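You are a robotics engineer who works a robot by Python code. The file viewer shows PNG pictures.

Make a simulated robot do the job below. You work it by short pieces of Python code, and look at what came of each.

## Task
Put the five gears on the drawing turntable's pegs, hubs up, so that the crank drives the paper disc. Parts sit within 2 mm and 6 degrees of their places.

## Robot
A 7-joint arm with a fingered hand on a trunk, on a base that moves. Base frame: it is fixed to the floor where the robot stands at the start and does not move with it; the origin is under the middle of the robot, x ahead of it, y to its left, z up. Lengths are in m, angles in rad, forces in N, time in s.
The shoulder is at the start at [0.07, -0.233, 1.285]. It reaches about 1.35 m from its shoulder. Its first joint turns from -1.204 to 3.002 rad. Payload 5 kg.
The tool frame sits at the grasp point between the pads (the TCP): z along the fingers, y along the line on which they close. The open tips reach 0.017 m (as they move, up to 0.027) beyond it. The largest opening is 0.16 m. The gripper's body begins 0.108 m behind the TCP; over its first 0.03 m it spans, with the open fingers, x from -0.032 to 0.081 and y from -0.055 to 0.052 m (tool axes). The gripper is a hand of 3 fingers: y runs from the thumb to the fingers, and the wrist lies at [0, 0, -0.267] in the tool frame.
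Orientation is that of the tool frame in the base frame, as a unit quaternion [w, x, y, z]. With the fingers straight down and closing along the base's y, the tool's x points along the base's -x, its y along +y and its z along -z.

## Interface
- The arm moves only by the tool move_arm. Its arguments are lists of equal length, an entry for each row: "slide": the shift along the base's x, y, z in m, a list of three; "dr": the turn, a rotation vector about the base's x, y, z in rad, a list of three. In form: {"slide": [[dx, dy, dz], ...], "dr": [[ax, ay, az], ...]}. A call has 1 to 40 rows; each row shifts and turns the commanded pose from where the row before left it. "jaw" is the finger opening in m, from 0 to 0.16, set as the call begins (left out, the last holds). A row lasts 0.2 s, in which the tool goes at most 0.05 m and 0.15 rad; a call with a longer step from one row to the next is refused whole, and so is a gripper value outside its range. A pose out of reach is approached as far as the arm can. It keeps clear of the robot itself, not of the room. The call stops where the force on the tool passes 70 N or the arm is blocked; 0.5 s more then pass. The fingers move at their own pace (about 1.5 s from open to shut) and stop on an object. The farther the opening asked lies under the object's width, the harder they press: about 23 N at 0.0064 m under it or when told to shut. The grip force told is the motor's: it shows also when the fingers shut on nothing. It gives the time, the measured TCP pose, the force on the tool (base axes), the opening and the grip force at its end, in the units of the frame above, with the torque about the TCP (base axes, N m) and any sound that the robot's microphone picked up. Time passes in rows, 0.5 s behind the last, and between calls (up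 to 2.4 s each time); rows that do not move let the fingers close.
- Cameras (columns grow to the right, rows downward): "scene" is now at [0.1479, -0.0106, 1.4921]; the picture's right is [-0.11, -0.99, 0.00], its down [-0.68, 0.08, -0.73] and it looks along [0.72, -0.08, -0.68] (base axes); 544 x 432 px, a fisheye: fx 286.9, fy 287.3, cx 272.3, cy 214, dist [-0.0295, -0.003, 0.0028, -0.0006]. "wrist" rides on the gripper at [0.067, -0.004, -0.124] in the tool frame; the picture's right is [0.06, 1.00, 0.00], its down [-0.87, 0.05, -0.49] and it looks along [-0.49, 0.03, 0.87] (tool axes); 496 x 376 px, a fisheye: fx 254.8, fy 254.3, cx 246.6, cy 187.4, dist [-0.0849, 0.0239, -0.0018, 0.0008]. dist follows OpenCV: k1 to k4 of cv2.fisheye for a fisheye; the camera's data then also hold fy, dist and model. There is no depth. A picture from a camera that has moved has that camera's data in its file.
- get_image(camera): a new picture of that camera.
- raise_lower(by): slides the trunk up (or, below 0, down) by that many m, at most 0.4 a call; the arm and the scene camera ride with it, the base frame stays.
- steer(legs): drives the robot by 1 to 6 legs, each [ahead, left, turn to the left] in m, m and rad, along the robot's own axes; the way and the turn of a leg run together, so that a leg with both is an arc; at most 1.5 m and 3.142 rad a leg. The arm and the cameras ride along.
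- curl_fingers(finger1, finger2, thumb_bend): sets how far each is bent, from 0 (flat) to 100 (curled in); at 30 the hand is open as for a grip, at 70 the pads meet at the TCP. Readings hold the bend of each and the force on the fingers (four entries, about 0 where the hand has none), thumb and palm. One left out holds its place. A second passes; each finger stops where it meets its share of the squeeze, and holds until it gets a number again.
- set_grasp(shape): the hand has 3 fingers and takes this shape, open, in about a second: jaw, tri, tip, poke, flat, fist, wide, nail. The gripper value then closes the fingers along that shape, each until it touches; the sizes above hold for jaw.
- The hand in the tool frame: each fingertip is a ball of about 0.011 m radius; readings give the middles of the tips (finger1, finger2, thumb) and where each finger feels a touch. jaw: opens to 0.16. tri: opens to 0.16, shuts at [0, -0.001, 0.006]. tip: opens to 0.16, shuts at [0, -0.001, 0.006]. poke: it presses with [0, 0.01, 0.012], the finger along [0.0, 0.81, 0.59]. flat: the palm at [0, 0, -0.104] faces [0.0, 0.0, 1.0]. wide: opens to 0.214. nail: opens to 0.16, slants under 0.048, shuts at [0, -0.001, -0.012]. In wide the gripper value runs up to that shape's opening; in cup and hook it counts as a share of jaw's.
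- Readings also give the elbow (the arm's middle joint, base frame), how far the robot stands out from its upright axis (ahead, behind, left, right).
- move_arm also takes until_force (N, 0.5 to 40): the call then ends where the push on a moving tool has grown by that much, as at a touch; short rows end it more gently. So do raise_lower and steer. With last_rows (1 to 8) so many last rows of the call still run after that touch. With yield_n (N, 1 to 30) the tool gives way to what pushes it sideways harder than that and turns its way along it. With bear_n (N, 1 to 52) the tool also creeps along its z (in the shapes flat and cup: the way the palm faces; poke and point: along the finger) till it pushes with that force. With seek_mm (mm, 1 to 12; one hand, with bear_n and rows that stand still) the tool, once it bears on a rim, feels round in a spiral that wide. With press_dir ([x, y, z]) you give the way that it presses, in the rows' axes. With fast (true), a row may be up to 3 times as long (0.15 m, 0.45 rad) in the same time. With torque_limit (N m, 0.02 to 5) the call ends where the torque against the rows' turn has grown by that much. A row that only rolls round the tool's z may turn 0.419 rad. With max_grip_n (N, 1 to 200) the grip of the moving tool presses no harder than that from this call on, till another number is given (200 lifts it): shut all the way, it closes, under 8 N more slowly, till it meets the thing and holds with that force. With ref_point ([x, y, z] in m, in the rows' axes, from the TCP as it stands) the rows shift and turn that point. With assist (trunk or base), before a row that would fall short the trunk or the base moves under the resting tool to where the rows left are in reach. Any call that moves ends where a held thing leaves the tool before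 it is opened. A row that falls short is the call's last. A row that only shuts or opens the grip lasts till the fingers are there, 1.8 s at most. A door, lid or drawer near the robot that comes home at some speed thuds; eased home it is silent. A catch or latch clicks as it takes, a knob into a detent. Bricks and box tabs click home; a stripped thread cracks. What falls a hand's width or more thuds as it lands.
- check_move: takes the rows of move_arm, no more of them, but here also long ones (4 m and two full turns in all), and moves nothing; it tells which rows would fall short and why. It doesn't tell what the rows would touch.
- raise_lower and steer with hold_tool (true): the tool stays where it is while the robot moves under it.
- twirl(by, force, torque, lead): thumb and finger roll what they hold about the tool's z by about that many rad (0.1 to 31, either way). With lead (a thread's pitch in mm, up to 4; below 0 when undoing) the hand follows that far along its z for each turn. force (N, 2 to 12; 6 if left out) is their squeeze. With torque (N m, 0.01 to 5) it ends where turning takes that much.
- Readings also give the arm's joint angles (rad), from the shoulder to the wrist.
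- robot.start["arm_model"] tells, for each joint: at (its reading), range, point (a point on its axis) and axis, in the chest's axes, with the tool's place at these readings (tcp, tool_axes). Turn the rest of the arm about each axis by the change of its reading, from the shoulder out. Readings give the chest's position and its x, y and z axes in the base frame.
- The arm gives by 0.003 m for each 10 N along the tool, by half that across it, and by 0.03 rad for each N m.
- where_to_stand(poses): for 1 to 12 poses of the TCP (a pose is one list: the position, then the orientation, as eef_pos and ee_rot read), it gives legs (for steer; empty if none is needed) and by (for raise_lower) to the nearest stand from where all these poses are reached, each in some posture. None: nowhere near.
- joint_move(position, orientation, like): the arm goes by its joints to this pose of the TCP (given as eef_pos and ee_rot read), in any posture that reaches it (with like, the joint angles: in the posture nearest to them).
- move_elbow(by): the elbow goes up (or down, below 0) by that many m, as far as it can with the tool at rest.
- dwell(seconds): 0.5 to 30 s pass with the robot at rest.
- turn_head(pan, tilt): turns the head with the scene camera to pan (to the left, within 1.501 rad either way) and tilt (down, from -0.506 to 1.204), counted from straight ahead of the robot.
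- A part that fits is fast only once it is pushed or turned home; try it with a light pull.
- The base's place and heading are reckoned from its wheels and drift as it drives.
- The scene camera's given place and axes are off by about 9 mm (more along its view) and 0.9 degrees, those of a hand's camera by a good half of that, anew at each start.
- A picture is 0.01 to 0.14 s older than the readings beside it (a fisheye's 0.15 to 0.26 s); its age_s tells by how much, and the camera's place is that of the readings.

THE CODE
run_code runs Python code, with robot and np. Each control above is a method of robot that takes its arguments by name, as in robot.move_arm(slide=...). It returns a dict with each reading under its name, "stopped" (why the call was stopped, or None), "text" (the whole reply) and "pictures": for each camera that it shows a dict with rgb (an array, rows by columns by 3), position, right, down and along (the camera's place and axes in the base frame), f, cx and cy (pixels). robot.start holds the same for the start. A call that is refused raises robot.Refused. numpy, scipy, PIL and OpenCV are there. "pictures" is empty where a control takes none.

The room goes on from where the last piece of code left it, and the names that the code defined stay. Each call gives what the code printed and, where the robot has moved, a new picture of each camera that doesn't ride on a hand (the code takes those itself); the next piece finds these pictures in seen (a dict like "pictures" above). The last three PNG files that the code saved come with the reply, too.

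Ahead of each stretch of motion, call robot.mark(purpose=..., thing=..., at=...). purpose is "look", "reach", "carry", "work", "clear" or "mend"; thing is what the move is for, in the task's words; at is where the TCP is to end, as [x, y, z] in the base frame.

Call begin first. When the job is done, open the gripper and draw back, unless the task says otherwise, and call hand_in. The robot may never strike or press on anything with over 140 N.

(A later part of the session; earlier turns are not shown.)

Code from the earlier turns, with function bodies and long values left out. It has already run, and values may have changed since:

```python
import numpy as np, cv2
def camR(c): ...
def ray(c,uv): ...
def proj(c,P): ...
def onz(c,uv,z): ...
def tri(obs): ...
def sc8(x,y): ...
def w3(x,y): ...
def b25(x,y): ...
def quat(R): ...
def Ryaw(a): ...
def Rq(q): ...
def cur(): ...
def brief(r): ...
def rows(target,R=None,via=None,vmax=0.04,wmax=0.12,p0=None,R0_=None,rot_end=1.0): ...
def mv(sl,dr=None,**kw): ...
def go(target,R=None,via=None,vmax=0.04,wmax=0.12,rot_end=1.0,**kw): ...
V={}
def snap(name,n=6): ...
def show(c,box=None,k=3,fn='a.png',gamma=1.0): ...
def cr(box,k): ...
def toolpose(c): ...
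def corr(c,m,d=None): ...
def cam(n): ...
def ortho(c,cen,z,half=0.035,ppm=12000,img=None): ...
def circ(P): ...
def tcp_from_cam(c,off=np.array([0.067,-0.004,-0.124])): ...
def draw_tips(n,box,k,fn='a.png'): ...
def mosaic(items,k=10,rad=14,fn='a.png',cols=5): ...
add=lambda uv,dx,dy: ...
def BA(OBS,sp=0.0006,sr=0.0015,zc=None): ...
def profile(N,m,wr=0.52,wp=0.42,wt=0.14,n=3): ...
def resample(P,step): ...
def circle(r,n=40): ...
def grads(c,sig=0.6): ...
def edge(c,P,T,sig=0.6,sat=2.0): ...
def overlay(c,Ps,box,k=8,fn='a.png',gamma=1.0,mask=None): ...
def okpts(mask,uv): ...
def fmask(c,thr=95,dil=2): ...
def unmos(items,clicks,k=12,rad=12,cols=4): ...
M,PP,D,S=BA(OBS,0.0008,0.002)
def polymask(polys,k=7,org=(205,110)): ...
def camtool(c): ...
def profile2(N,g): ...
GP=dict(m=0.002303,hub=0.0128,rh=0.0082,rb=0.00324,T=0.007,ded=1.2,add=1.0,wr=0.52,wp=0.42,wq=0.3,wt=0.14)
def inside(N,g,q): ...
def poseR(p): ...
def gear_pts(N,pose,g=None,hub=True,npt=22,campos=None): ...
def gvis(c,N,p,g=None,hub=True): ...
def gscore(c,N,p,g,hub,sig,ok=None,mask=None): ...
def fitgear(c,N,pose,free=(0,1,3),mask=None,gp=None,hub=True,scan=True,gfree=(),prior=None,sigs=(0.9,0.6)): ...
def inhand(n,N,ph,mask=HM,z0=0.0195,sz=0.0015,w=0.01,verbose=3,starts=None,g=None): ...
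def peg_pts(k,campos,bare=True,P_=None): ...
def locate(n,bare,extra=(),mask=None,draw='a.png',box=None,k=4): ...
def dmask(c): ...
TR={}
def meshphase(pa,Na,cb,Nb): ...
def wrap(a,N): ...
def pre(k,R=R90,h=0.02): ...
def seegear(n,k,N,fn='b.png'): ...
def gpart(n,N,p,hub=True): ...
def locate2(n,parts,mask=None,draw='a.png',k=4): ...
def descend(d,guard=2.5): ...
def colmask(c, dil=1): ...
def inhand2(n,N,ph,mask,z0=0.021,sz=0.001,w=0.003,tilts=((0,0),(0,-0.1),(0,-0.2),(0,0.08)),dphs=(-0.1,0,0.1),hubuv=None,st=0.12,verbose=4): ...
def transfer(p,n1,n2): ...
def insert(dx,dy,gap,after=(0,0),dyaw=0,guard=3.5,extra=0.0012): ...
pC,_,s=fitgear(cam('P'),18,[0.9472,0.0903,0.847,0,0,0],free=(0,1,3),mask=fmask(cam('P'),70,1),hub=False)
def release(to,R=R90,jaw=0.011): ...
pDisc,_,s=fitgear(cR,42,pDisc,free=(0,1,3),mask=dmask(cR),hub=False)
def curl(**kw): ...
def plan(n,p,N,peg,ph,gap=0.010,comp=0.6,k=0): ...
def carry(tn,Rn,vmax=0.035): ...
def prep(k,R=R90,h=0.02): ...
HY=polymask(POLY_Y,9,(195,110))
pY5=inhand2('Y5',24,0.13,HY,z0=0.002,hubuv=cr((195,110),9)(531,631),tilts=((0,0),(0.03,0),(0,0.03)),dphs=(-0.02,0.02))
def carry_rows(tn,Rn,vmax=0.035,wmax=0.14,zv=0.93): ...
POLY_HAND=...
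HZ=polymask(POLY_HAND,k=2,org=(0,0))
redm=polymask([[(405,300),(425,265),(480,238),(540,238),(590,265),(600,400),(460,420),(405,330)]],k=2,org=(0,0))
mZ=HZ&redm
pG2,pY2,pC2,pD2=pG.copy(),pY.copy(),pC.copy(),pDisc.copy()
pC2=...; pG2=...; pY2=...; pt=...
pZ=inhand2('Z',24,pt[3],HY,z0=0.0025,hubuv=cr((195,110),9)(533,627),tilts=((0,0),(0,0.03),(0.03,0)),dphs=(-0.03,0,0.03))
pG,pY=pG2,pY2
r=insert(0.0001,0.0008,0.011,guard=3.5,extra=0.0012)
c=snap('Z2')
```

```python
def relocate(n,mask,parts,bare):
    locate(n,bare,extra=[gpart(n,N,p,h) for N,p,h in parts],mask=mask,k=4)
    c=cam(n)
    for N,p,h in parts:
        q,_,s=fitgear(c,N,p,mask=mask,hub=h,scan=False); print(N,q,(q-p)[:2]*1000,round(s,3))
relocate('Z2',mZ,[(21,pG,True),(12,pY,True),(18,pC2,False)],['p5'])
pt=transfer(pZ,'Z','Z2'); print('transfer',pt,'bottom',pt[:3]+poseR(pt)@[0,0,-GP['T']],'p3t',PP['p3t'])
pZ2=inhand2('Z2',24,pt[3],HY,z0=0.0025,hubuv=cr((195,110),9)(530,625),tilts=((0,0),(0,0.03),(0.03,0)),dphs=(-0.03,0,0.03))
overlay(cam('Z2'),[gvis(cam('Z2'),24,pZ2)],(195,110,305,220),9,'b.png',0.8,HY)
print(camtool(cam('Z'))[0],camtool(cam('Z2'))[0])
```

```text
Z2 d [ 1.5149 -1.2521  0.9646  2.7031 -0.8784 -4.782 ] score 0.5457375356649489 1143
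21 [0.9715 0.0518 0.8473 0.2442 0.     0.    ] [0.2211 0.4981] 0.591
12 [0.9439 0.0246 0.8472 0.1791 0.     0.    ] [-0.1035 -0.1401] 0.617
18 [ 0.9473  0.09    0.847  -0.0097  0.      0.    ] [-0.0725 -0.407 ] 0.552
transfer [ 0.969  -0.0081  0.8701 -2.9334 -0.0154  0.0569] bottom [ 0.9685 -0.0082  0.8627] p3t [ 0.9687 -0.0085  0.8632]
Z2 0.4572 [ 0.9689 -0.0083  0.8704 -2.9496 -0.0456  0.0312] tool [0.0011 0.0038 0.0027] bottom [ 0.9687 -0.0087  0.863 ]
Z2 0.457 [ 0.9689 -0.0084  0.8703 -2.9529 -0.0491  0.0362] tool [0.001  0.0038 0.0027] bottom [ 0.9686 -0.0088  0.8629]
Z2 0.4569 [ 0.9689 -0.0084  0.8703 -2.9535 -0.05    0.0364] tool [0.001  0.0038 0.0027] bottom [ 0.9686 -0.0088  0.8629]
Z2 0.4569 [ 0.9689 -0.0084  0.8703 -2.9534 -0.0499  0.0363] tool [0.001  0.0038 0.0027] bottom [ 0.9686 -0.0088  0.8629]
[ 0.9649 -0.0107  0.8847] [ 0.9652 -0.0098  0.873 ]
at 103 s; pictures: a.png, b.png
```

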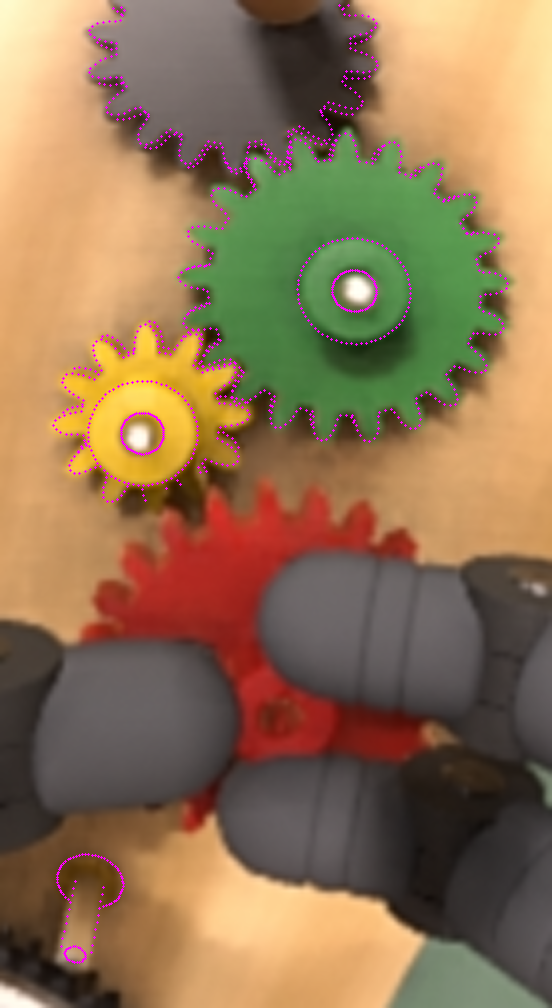

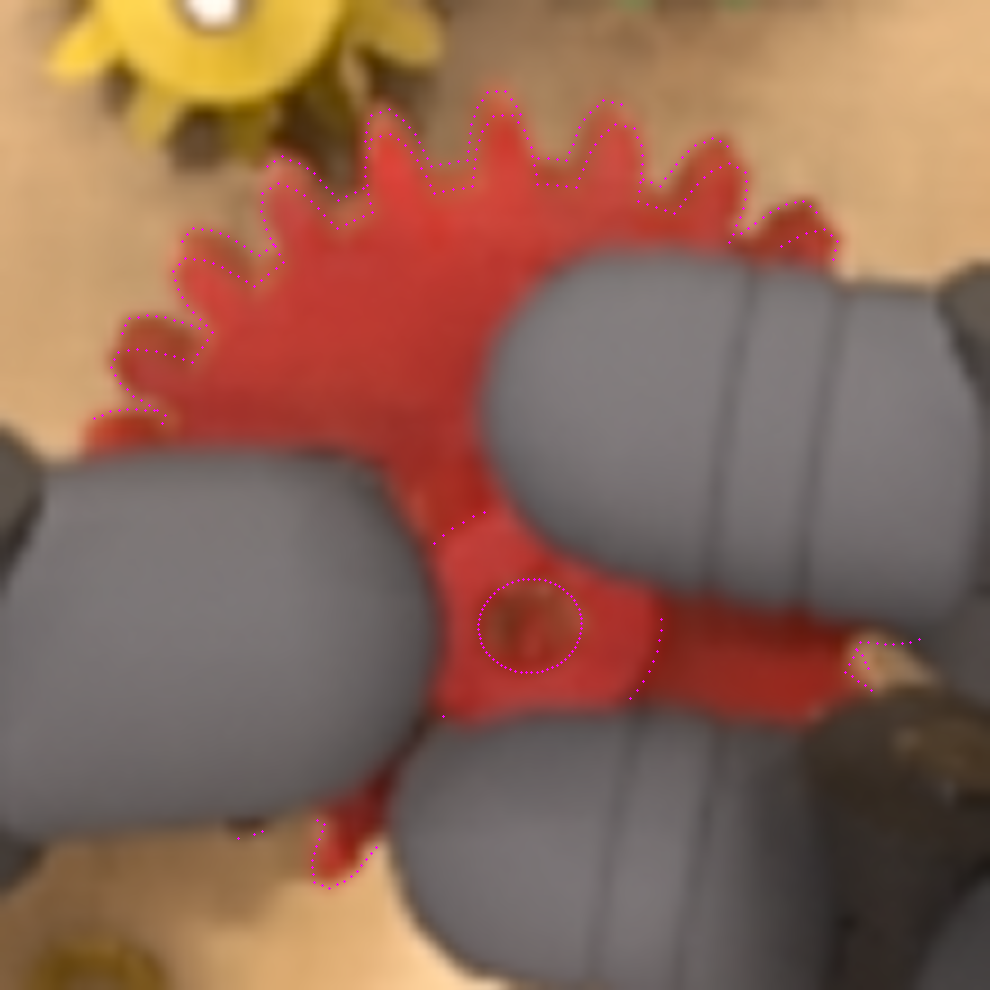

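```python
print(V['Z']['r']['wrist_force'],V['Y5']['r']['wrist_force'],V['Z']['r']['eef_pos'])
c=snap('Z3',n=8); show(c,(195,110,305,220),9,'b.png',0.8); D['Z3']=D['Z2']
relocate('Z3',mZ,[(21,pG,True),(12,pY,True),(18,pC2,False)],['p5'])
pZ3=inhand2('Z3',24,pZ2[3],HY,z0=0.0025,hubuv=cr((195,110),9)(530,625),tilts=((0,0),(0,0.03),(-0.03,0)),dphs=(-0.02,0,0.02))
```

```text
[-0.1, 0.6, -0.7] [0.3, 1.2, 0.3] [0.9644, -0.0084, 0.8813]
Z3 d [ 1.5116 -1.2283  0.973   2.5485 -0.8996 -4.7595] score 0.5500677750143954 1143
21 [0.9716 0.0518 0.8473 0.2442 0.     0.    ] [0.2296 0.5038] 0.599
12 [0.9439 0.0246 0.8472 0.1793 0.     0.    ] [-0.1006 -0.1351] 0.615
18 [ 0.9473  0.09    0.847  -0.0098  0.      0.    ] [-0.0851 -0.41  ] 0.558
Z3 0.464 [ 0.9689 -0.0083  0.8704 -2.9494 -0.0451  0.0312] tool [0.0011 0.0038 0.0026] bottom [ 0.9687 -0.0087  0.863 ]
Z3 0.464 [ 0.9689 -0.0083  0.8704 -2.9496 -0.0454  0.0315] tool [0.0011 0.0038 0.0027] bottom [ 0.9687 -0.0087  0.863 ]
Z3 0.464 [ 0.9689 -0.0083  0.8704 -2.9496 -0.0457  0.0314] tool [0.0011 0.0038 0.0027] bottom [ 0.9687 -0.0087  0.863 ]
Z3 0.464 [ 0.9689 -0.0083  0.8704 -2.9496 -0.0459  0.0314] tool [0.0011 0.0038 0.0027] bottom [ 0.9687 -0.0087  0.863 ]
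at 103 s; pictures: b.png, a.png
```

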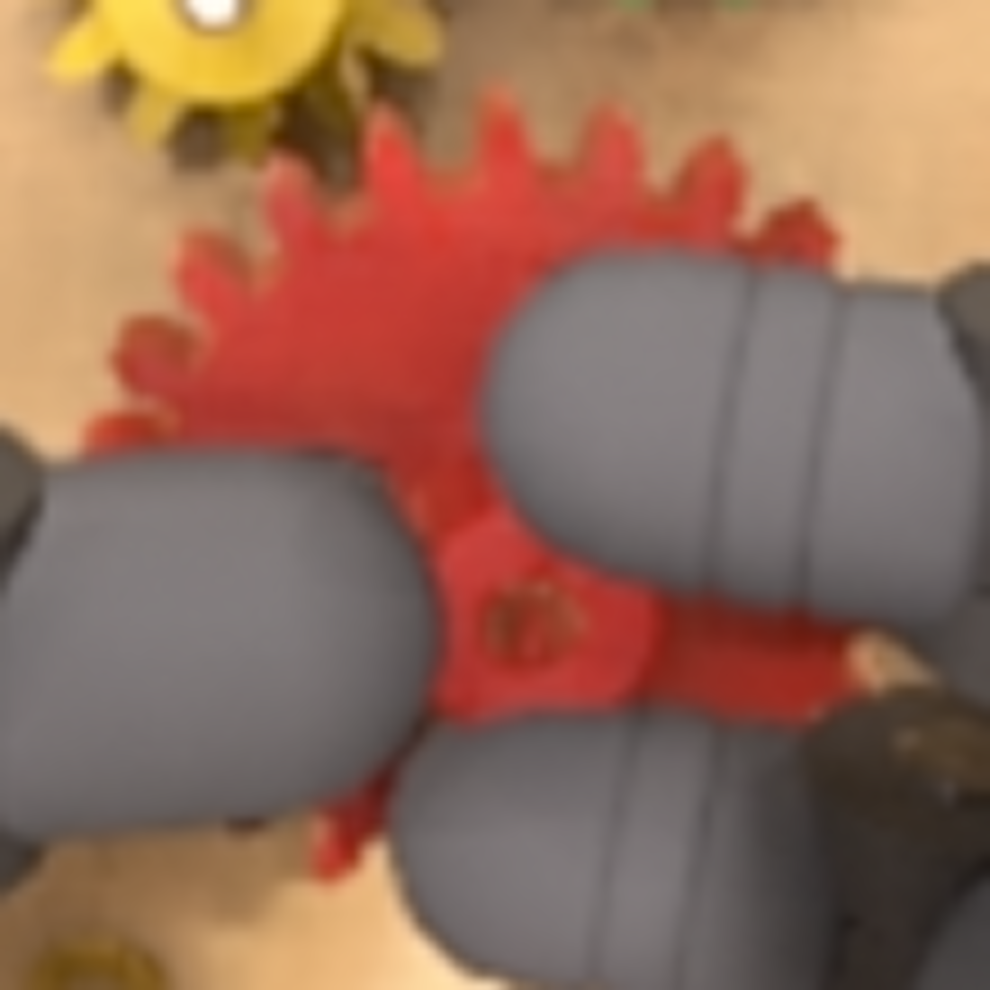

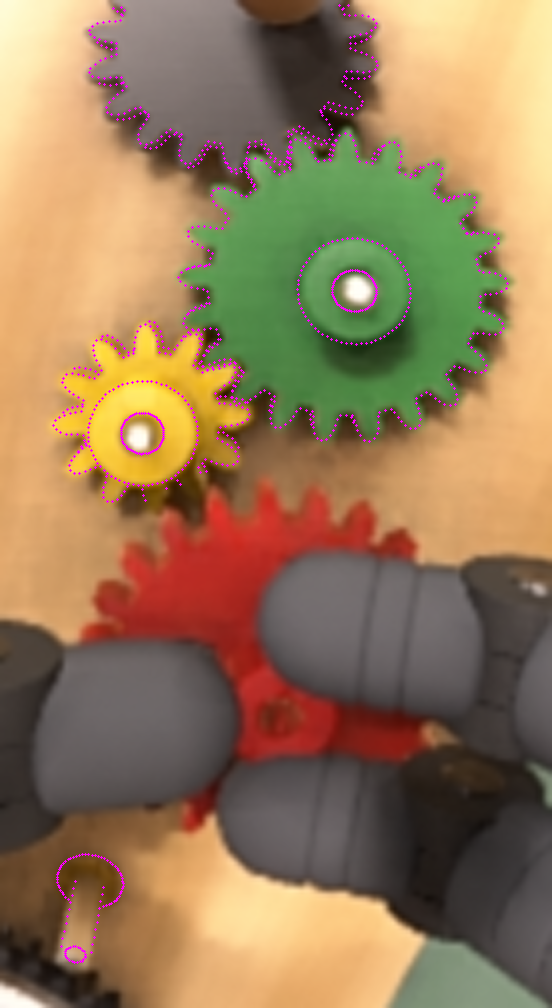

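```python
robot.mark(purpose='work',thing='red gear down its peg',at=[0.965,-0.0087,0.8465])
sl=[[0.0002,-0.0004,-0.0004],[0,0,-0.001],[0,0,-0.001],[0,0,-0.0015]]+[[0,0,-0.0022]]*8+[[0,0,-0.0012]]*3
dr=[[0,0,0]]*4+[[0,0,0.005]]*3+[[0,0,0]]*8
print(np.sum(sl,0))
r=mv(sl,dr,until_force=5)
c=snap('Z4'); show(c,(195,110,305,220),9,'b.png',0.8)
relocate('Z4',mZ,[(21,pG,True),(12,pY,True),(18,pC2,False)],['p5'])
pt=transfer(pZ3,'Z3','Z4'); print('transfer',pt,'bottom',pt[:3]+poseR(pt)@[0,0,-GP['T']],'p3t',PP['p3t'])
```

```text
[ 0.0002 -0.0004 -0.0251]
{'stopped': "stopped in row 13: the force on the tool changed by as much as was asked; the commanded pose now lies on the row's line, as far along as the tool got", 'time': 106.0, 'eef_pos': [0.965, -0.0077, 0.8514], 'ee_rot': [-0.003, 0.667, 0.745, 0.004], 'wrist_force': [-2.5, -1.5, -2.0], 'wrist_torque': [0.03, 0.0, -0.03], 'width': 0.0, 'gripper_force': 7.9, 'finger forces': [5.4, 5.2, 0.1, 0.0, 7.1, 0.0], 'fingertips': [[0.0148, 0.0095, -0.0113], [-0.0151, 0.0061, -0.0121], [0.0008, -0.0131, -0.0134]], 'joint angles': [1.709, 0.405, -1.937, 1.6, -1.246, 0.115, 2.655]}
  EXTRA: ['touch: [[0.0077, 0.0058, -0.0116], [-0.0069, 0.0045, -0.012], [0.0018, -0.0034, -0.0128]]', "joints allow a turn about the tool's z of: [0.349, -5.934]", "stopped in row 13: the force on the tool changed by as much as was asked; the commanded pose now lies on the row's line, as far along as the tool got"]
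Z4 d [ 1.0898 -1.5399  1.2311  6.0599  0.4457 -5.0756] score 0.5341613666046586 1073
21 [0.9715 0.0517 0.8473 0.2306 0.     0.    ] [0.1692 0.3996] 0.593
12 [0.9442 0.0245 0.8472 0.1952 0.     0.    ] [ 0.1631 -0.1701] 0.617
18 [ 0.9471  0.09    0.847  -0.0031  0.      0.    ] [-0.2681 -0.4597] 0.551
transfer [ 0.9684 -0.0087  0.8513 -2.9393 -0.041   0.0325] bottom [ 0.9682 -0.009   0.844 ] p3t [ 0.9687 -0.0085  0.8632]
at 106 s; pictures: scene, b.png, a.png
```

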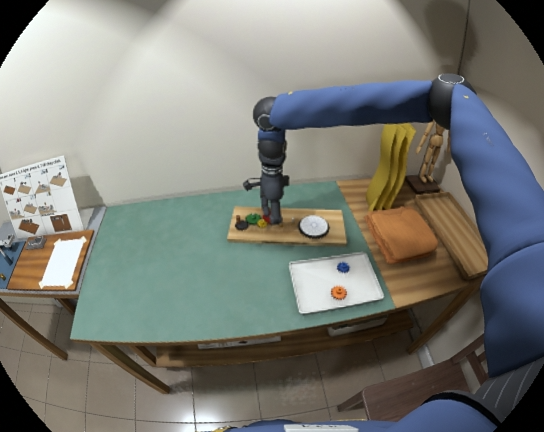

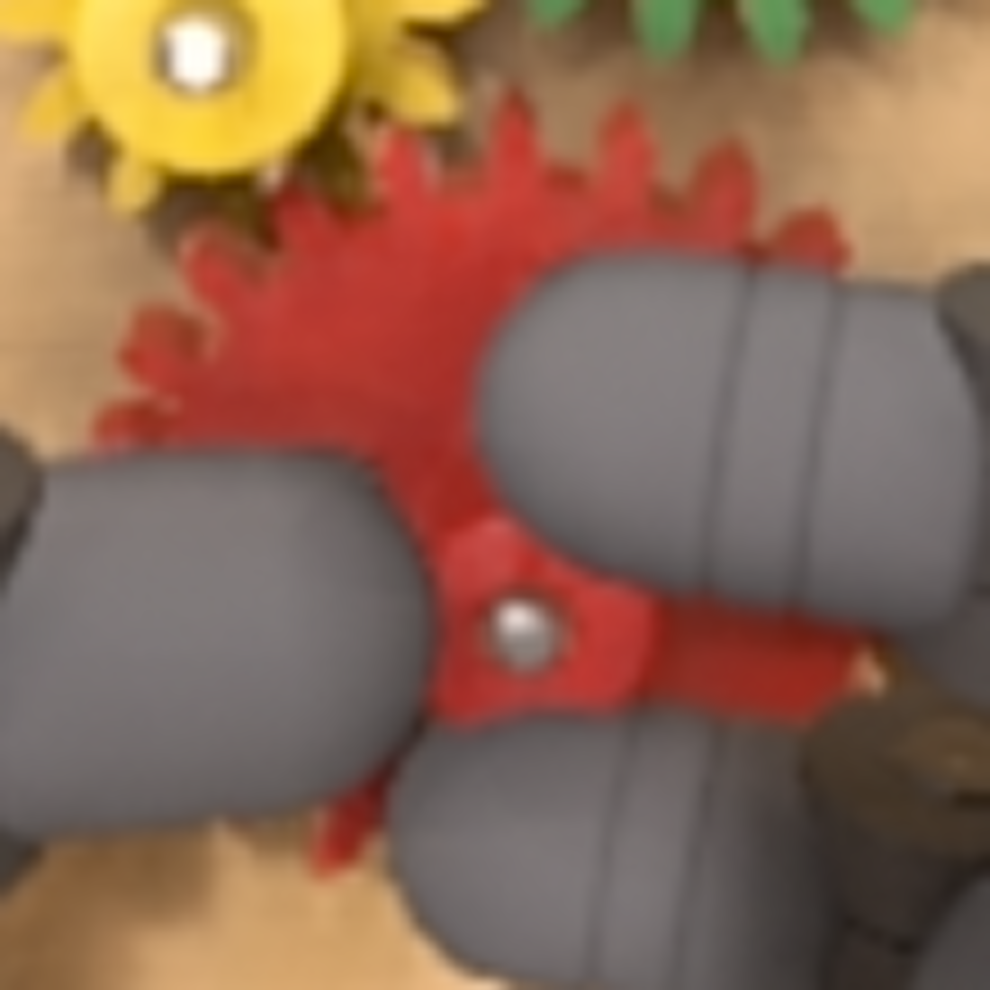

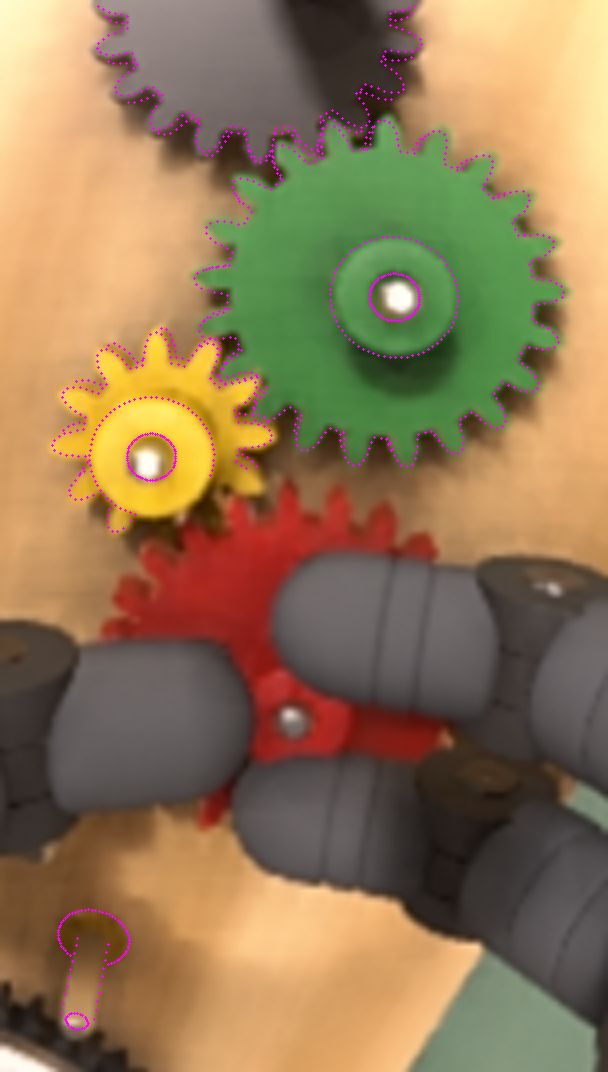

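```python
robot.mark(purpose='work',thing='red gear pressed home',at=[0.9645,-0.008,0.8465])
sl=[[-0.0005,-0.0003,-0.0008]]+[[0,0,-0.0012]]*4+[[0,0,-0.0008]]*2
r=mv(sl,until_force=7)
c=snap('Z5'); show(c,(195,110,305,220),9,'b.png',0.8)
relocate('Z5',mZ,[(21,pG,True),(12,pY,True),(18,pC2,False)],['p5'])
pt=transfer(pZ3,'Z3','Z5'); print('transfer',pt)
pZ5=inhand2('Z5',24,pt[3],HY,z0=0.0025,sz=0.003,hubuv=cr((195,110),9)(525,630),tilts=((0,0),),dphs=(-0.03,0,0.03))
```

```text
{'stopped': None, 'time': 107.5, 'eef_pos': [0.9642, -0.0081, 0.8467], 'ee_rot': [-0.003, 0.668, 0.745, 0.005], 'wrist_force': [-1.6, -2.3, 5.0], 'wrist_torque': [0.04, -0.07, 0.0], 'width': 0.0001, 'gripper_force': 8.2, 'finger forces': [6.4, 7.2, 0.0, 0.0, 9.2, 0.0], 'fingertips': [[0.0148, 0.0095, -0.0113], [-0.0151, 0.0059, -0.0118], [0.0004, -0.0127, -0.0136]], 'joint angles': [1.702, 0.405, -1.937, 1.597, -1.243, 0.108, 2.653]}
  EXTRA: ['touch: [[0.0088, 0.0065, -0.0122], [-0.0091, 0.0047, -0.0094], [0.002, -0.0038, -0.0133]]', "joints allow a turn about the tool's z of: [0.349, -5.934]"]
Z5 d [ 0.3818 -0.1019  1.6567  6.2374 -0.5838 -4.8057] score 0.5390625202656978 1057
21 [0.9715 0.0517 0.8473 0.233  0.     0.    ] [0.1397 0.3419] 0.603
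12 [0.9442 0.0245 0.8472 0.1962 0.     0.    ] [ 0.1655 -0.1506] 0.602
18 [ 0.9471  0.0899  0.847  -0.0052  0.      0.    ] [-0.2523 -0.5231] 0.564
transfer [ 0.9682 -0.0086  0.8466 -2.9394 -0.0394  0.0312]
Z5 0.466 [ 0.9689 -0.0087  0.8477 -2.9484  0.0056  0.0174] tool [0.0009 0.0046 0.0015] bottom [ 0.9688 -0.0087  0.8403]
Z5 0.4659 [ 0.9689 -0.0087  0.8478 -2.9481  0.004   0.0173] tool [0.0009 0.0046 0.0015] bottom [ 0.9688 -0.0087  0.8404]
Z5 0.4657 [ 0.9689 -0.0087  0.8478 -2.9484  0.0036  0.0171] tool [0.001  0.0046 0.0014] bottom [ 0.9688 -0.0087  0.8404]
at 108 s; pictures: scene, b.png, a.png
```

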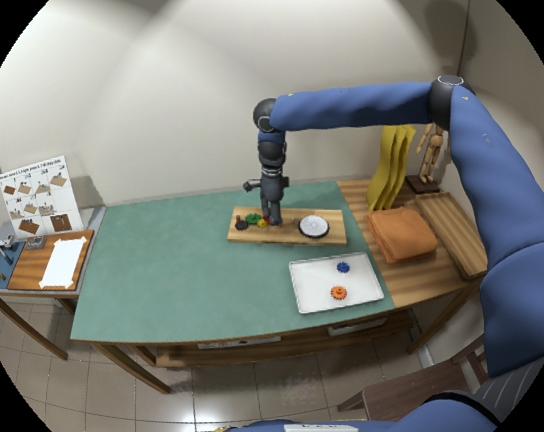

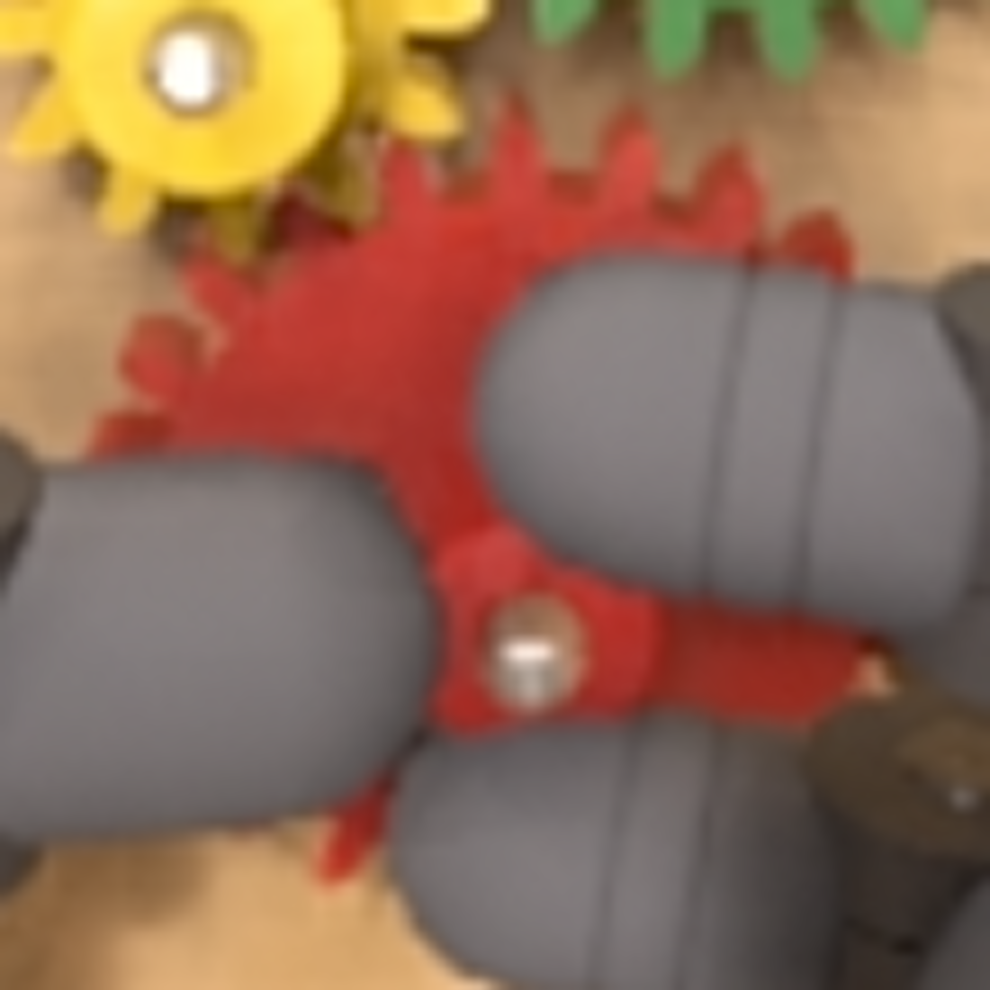

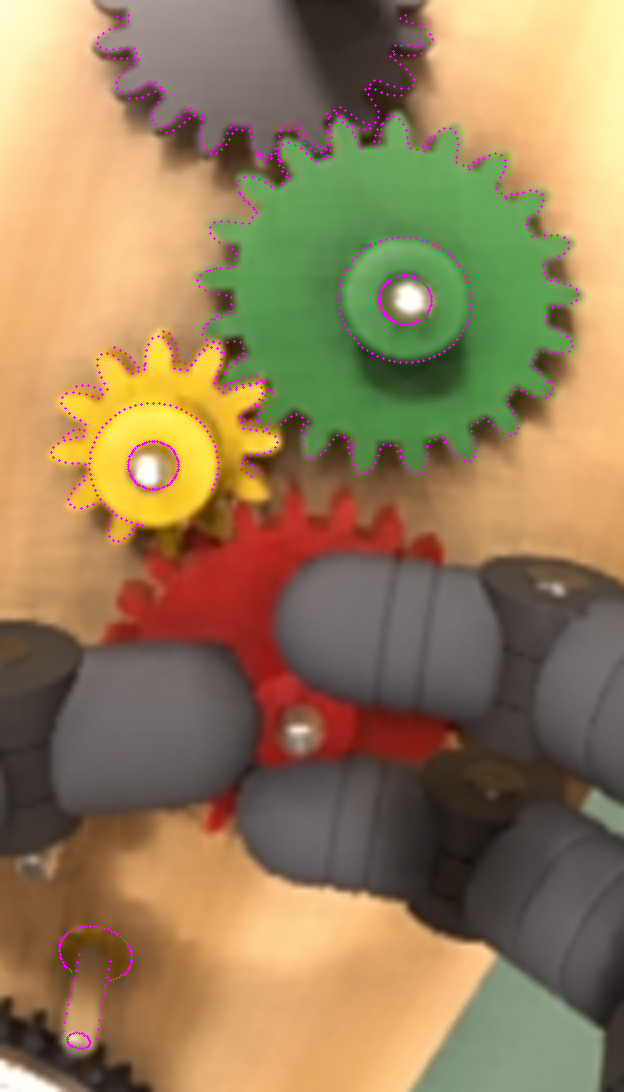

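```python
pR=np.array([0.9687,-0.0085,0.847,pZ5[3]%(2*np.pi/24),0,0]); pG[3]=0.233; pY[3]=0.196; print(pR)
phB=meshphase(pR,24,PP['p4b'],15); pBw=np.r_[PP['p4b'][:2],0.847,phB,0,0]
print('blue',phB,'orange from blue',meshphase(pBw,15,PP['p5b'],18),'from disc',meshphase(pDisc,42,PP['p5b'],18))
Rg=Ryaw(np.radians(-72))
tg=TR['o'][:3]-Rg@[0.0008,0.0025,0]; tg[2]=0.856
t,R=cur(); print(t,R,Rg,tg)
sl,dr=rows(tg+[0,0,0.010],Rg,via=[[t[0],t[1],0.92],[tg[0]+0.03,tg[1]+0.015,0.915]],vmax=0.04,p0=t+[0,0,0.013])
sl=[[0,0,0.001],[0,0,0],[0,0,0.004],[0,0,0.008]]+sl+[[0,0,-0.006],[0,0,-0.003],[0,0,-0.001]]; dr=[[0,0,0]]*4+dr+[[0,0,0]]*3
print(len(sl)); print(np.cumsum(sl,0)+t)
print(robot.check_move(slide=sl,dr=dr)['text'])
```

```text
[ 0.9687 -0.0085  0.847   0.1932  0.      0.    ]
blue 0.39322785424897894 orange from blue 0.1531904981055912 from disc 0.1931205571301151
[ 0.9642 -0.0081  0.8467] [[-0.1087  0.9941  0.0022]
 [ 0.994   0.1086  0.0114]
 [ 0.0111  0.0034 -0.9999]] [[-0.309   0.9511  0.    ]
 [ 0.9511  0.309   0.    ]
 [ 0.      0.     -1.    ]] [ 0.6757 -0.1637  0.856 ]
18
[[ 0.9642 -0.0081  0.8477]
 [ 0.9642 -0.0081  0.8477]
 [ 0.9642 -0.0081  0.8517]
 [ 0.9642 -0.0081  0.8597]
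 [ 0.9604 -0.0102  0.8717]
 [ 0.9417 -0.0203  0.8861]
 [ 0.9088 -0.0382  0.8967]
 [ 0.8748 -0.0567  0.9017]
 [ 0.8406 -0.0752  0.9037]
 [ 0.8063 -0.0938  0.9033]
 [ 0.7721 -0.1122  0.9006]
 [ 0.7381 -0.1306  0.8952]
 [ 0.7048 -0.1484  0.8857]
 [ 0.6841 -0.1594  0.8748]
 [ 0.6757 -0.1637  0.866 ]
 [ 0.6757 -0.1637  0.86  ]
 [ 0.6757 -0.1637  0.857 ]
 [ 0.6757 -0.1637  0.856 ]]
every row is in reach
fingertips at the last pose, as now bent (base frame): [[0.681, -0.147, 0.866], [0.686, -0.177, 0.867], [0.664, -0.169, 0.868]]
at 108 s; pictures: scene
```

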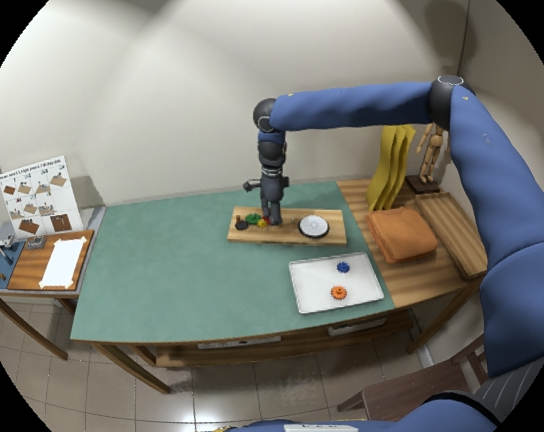

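```python
robot.mark(purpose='clear',thing='red gear',at=[0.9642,-0.0081,0.86])
r=mv(sl[:4],dr[:4],jaw=0.02)
ok=r['stopped'] is None and r['width']>0.012 and max(r['finger forces'])<1
print(ok)
if ok:
    robot.mark(purpose='reach',thing='orange gear',at=[float(x) for x in tg])
    r=mv(sl[4:],dr[4:])
c=snap('O1'); show(c,None,2,'a.png',0.8)
if ok: res=seegear('O1','o',18)
```

```text
{'stopped': None, 'time': 108.8, 'eef_pos': [0.965, -0.0087, 0.858], 'ee_rot': [-0.003, 0.667, 0.745, 0.004], 'wrist_force': [-0.3, -1.2, 0.2], 'wrist_torque': [0.0, -0.03, 0.04], 'width': 0.0196, 'gripper_force': 0.1, 'finger forces': [0.0, 0.1, 0.0, 0.0, 0.0, 0.0], 'fingertips': [[0.0152, 0.0218, -0.0115], [-0.0149, 0.0226, -0.0115], [0.0001, -0.0225, -0.013]], 'joint angles': [1.712, 0.408, -1.929, 1.602, -1.255, 0.115, 2.655]}
  EXTRA: ["joints allow a turn about the tool's z of: [0.349, -5.934]"]
True
{'stopped': None, 'time': 112.0, 'eef_pos': [0.6765, -0.1641, 0.8551], 'ee_rot': [-0.004, 0.588, 0.809, 0.0], 'wrist_force': [-0.5, -0.1, 0.1], 'wrist_torque': [0.0, -0.06, 0.0], 'width': 0.0199, 'gripper_force': 0.0, 'finger forces': [0.0, 0.0, 0.1, 0.0, 0.0, 0.1], 'fingertips': [[0.0152, 0.0218, -0.0115], [-0.015, 0.0202, -0.0117], [0.0001, -0.0225, -0.013]], 'joint angles': [1.81, 0.815, -2.07, 2.353, -1.222, -0.106, 2.737]}
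  EXTRA: ["joints allow a turn about the tool's z of: [0.175, -5.76]"]
z fixed [ 0.6753 -0.1609  0.8304  0.1076  0.      0.    ] 0.555 tool [0.0039 0.001  0.0243]
z free  [ 0.6757 -0.1621  0.8272  0.1051  0.      0.    ] 0.567 tool [0.0027 0.001  0.0275] tcp by cam [ 0.6756 -0.1649  0.8547]
at 112 s; pictures: scene, a.png, b.png
```

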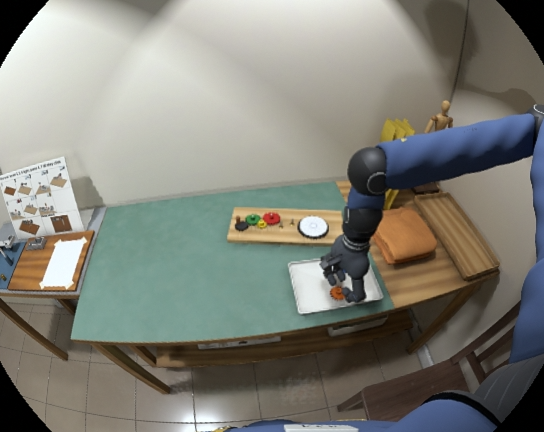

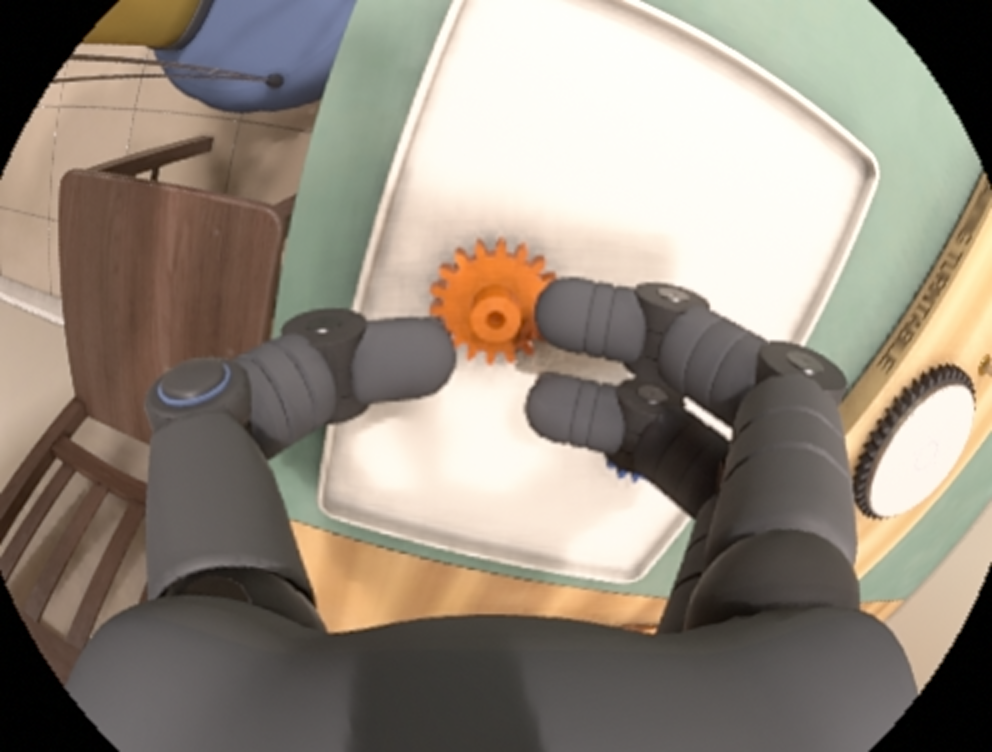

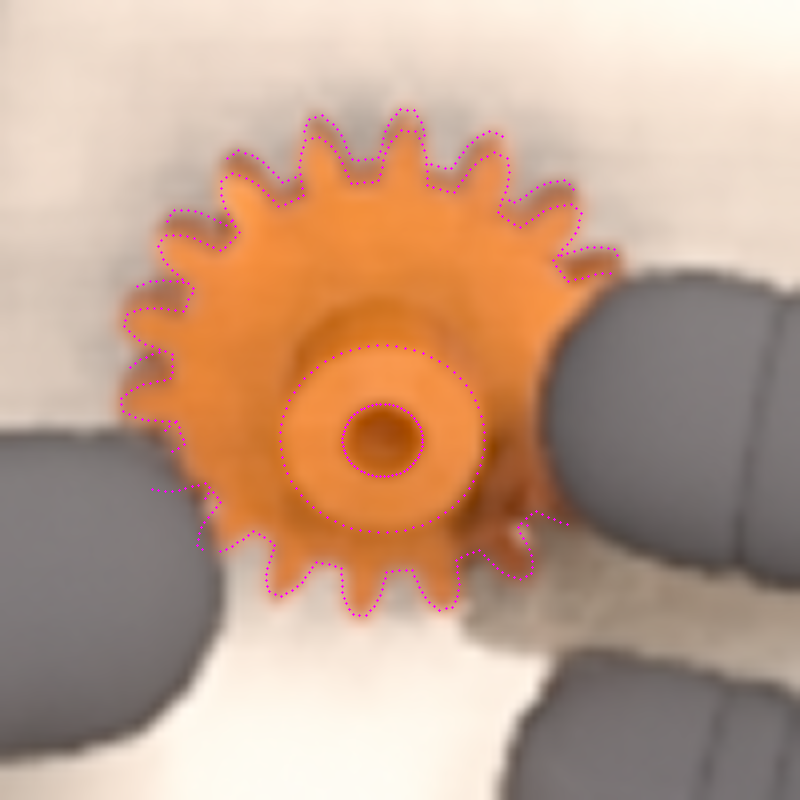

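```python
def descend(res,want=(0.0008,0.0025),zc=0.8293):
    p,p2,t,R=res; g=R.T@(p2[:3]-t); d=R@np.r_[g[:2]-want,0]; t0,_=cur(); h=t0[2]-zc
    print('shift',d,'depth',h)
    f=h-0.003
    sl=[[d[0]/2,d[1]/2,-f*0.25]]*2+[[0,0,-f*0.25],[0,0,-f*0.15],[0,0,-f*0.1]]+[[0,0,-0.001]]*6
    return sl,t0+[d[0],d[1],-h]
sl,at=descend(res)
robot.mark(purpose='reach',thing='orange gear',at=[float(x) for x in at])
r=mv(sl,until_force=2.5)
c=snap('O2'); show(c,(195,110,305,220),9,'a.png',0.8)
cc=cam('O2'); m_=fmask(cc,dil=1)&colmask(cc); t,R=camtool(cc)
p0=res[1].copy()
q,_,s=fitgear(cc,18,p0,free=(0,1,2,3),mask=m_,scan=False); print(q,s,'tool',R.T@(q[:3]-t))
overlay(cc,[gvis(cc,18,q)],(195,110,305,220),9,'b.png',0.8,m_);
```

```text
shift [-0.002   0.0013  0.    ] depth 0.025799999999999934
{'stopped': "stopped in row 9: the force on the tool changed by as much as was asked; the commanded pose now lies on the row's line, as far along as the tool got", 'time': 114.3, 'eef_pos': [0.675, -0.1625, 0.8309], 'ee_rot': [-0.004, 0.588, 0.809, 0.0], 'wrist_force': [-0.3, -1.2, 1.2], 'wrist_torque': [0.0, -0.02, 0.03], 'width': 0.0203, 'gripper_force': 0.1, 'finger forces': [0.5, 0.2, 0.0, 0.0, 0.3, 0.0], 'fingertips': [[0.015, 0.0205, -0.0123], [-0.0153, 0.0203, -0.0124], [0.0001, -0.0225, -0.013]], 'joint angles': [1.765, 0.808, -2.079, 2.337, -1.208, -0.152, 2.726]}
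  EXTRA: ['touch: [[0.0112, 0.0129, -0.0012], -, -]', "joints allow a turn about the tool's z of: [0.175, -5.76]", "stopped in row 9: the force on the tool changed by as much as was asked; the commanded pose now lies on the row's line, as far along as the tool got"]
[ 0.6756 -0.1629  0.8272  0.1085  0.      0.    ] 0.6133625518106318 tool [0.0001 0.0019 0.0047]
at 114 s; pictures: scene, a.png, b.png
```

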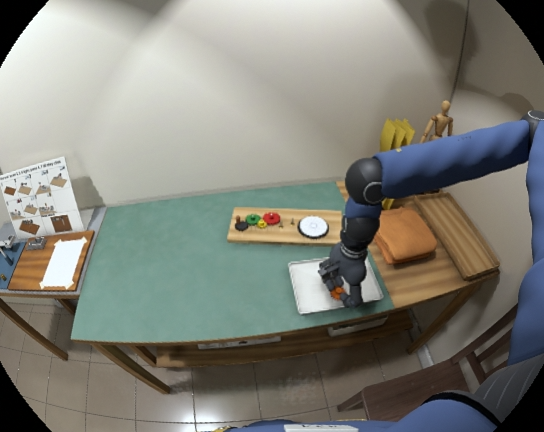

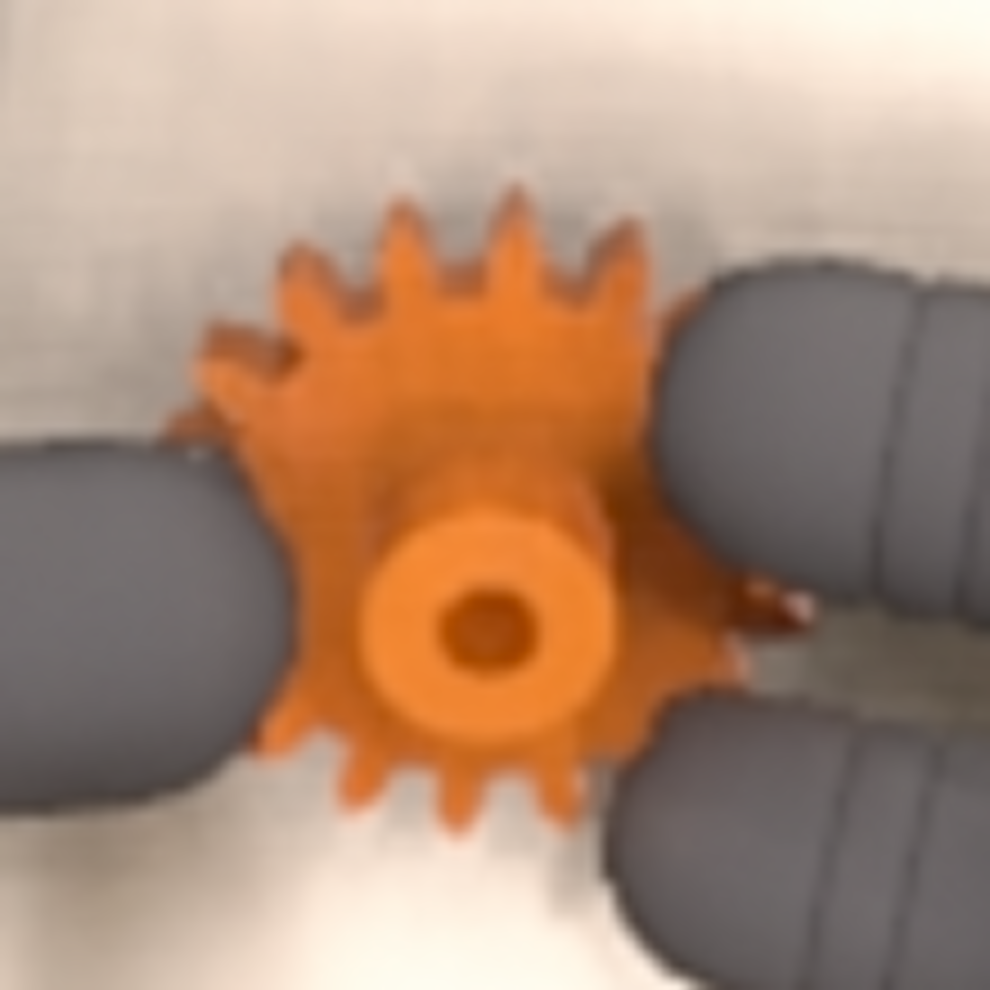

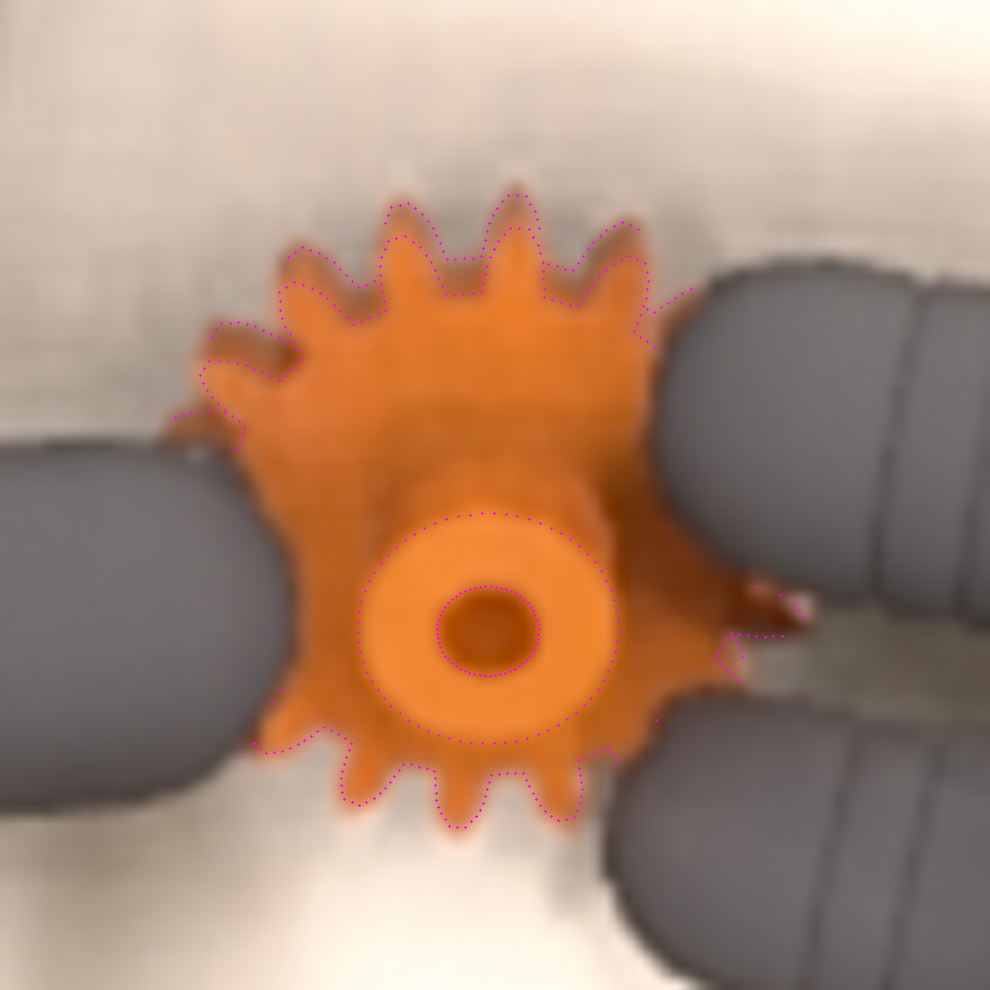

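```python
robot.mark(purpose='reach',thing='orange gear hub',at=[0.675,-0.1625,0.831])
r=mv([[0,0,0.0002]]+[[0,0,0]]*4,jaw=0.0,max_grip_n=8)
c=snap('O3'); show(c,(195,110,305,220),9,'a.png',0.8)
```

```text
{'stopped': None, 'time': 115.8, 'eef_pos': [0.6749, -0.1625, 0.8304], 'ee_rot': [-0.004, 0.588, 0.809, 0.0], 'wrist_force': [-0.7, 0.0, -0.1], 'wrist_torque': [0.01, -0.02, 0.02], 'width': 0.0029, 'gripper_force': 8.6, 'finger forces': [3.8, 2.5, 0.0, 0.1, 5.0, 0.0], 'fingertips': [[0.0148, 0.0085, -0.0122], [-0.0148, 0.0094, -0.013], [-0.0004, -0.0138, -0.0133]], 'joint angles': [1.765, 0.808, -2.079, 2.337, -1.208, -0.152, 2.726]}
  EXTRA: ['mean force: [-0.02, 0.29, 1.21]', 'touch: [[0.0077, 0.0053, -0.0133], [-0.007, 0.0058, -0.0126], [0.0016, -0.0059, -0.0131]]', "joints allow a turn about the tool's z of: [0.175, -5.76]"]
at 116 s; pictures: scene, a.png
```

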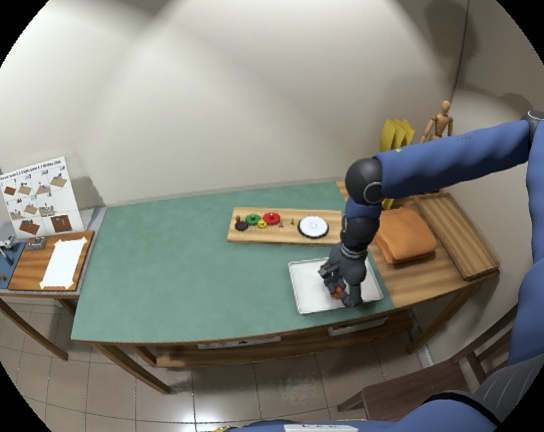

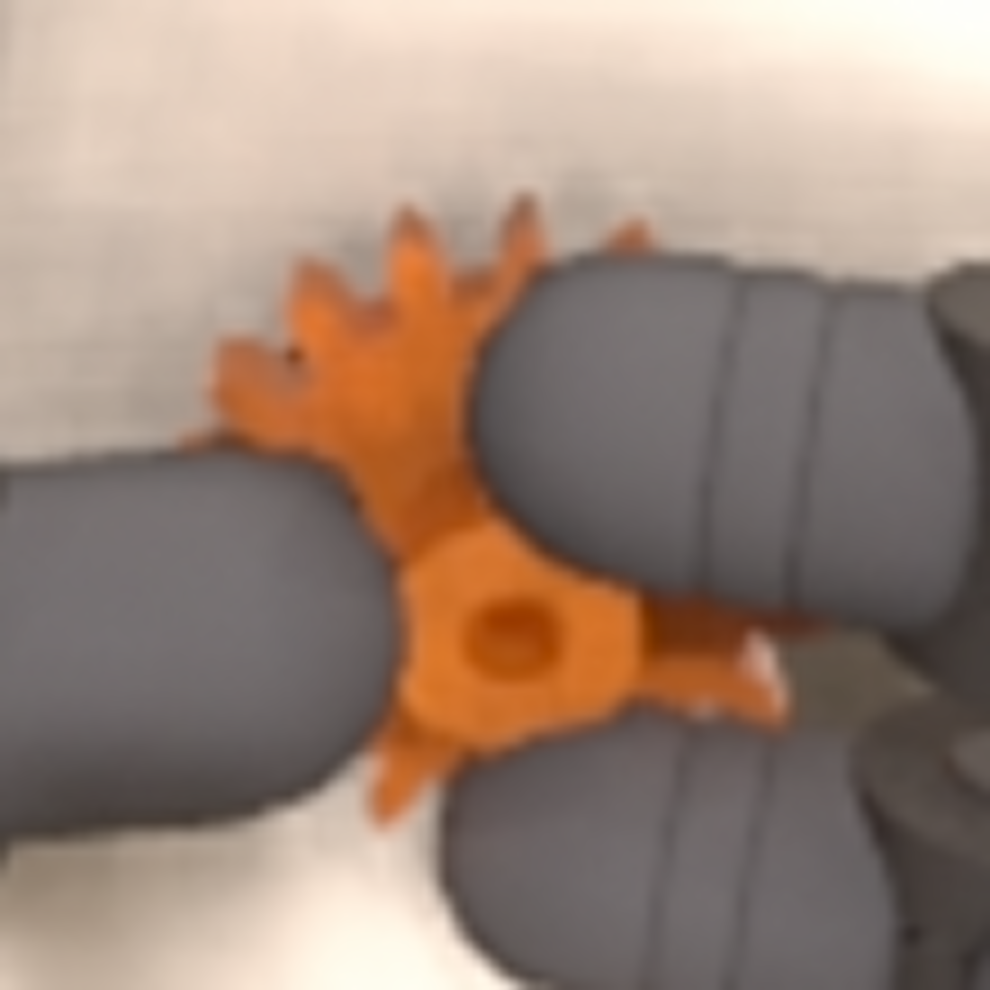

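```python
c=snap('O3'); 
cc=cam('O3'); m_=colmask(cc,dil=1)&HY
pO3=inhand2('O3',18,q[3],m_,z0=0.0035,sz=0.0015,hubuv=cr((195,110),9)(512,637),tilts=((0,0),),dphs=(-0.05,0,0.05))
overlay(cc,[gvis(cc,18,pO3)],(195,110,305,220),9,'b.png',0.8,m_);
```

```text
O3 0.5622 [ 0.6768 -0.1624  0.8282  0.1473 -0.0095  0.0095] tool [0.0002 0.0032 0.0032] bottom [ 0.6767 -0.1624  0.8208]
O3 0.5578 [ 0.6766 -0.1627  0.8278  0.1265 -0.0239  0.0333] tool [-0.      0.0029  0.0036] bottom [ 0.6764 -0.1629  0.8204]
O3 0.5578 [ 0.6766 -0.1627  0.8278  0.1266 -0.0242  0.0334] tool [-0.      0.0029  0.0036] bottom [ 0.6764 -0.1629  0.8204]
at 116 s; pictures: b.png
```

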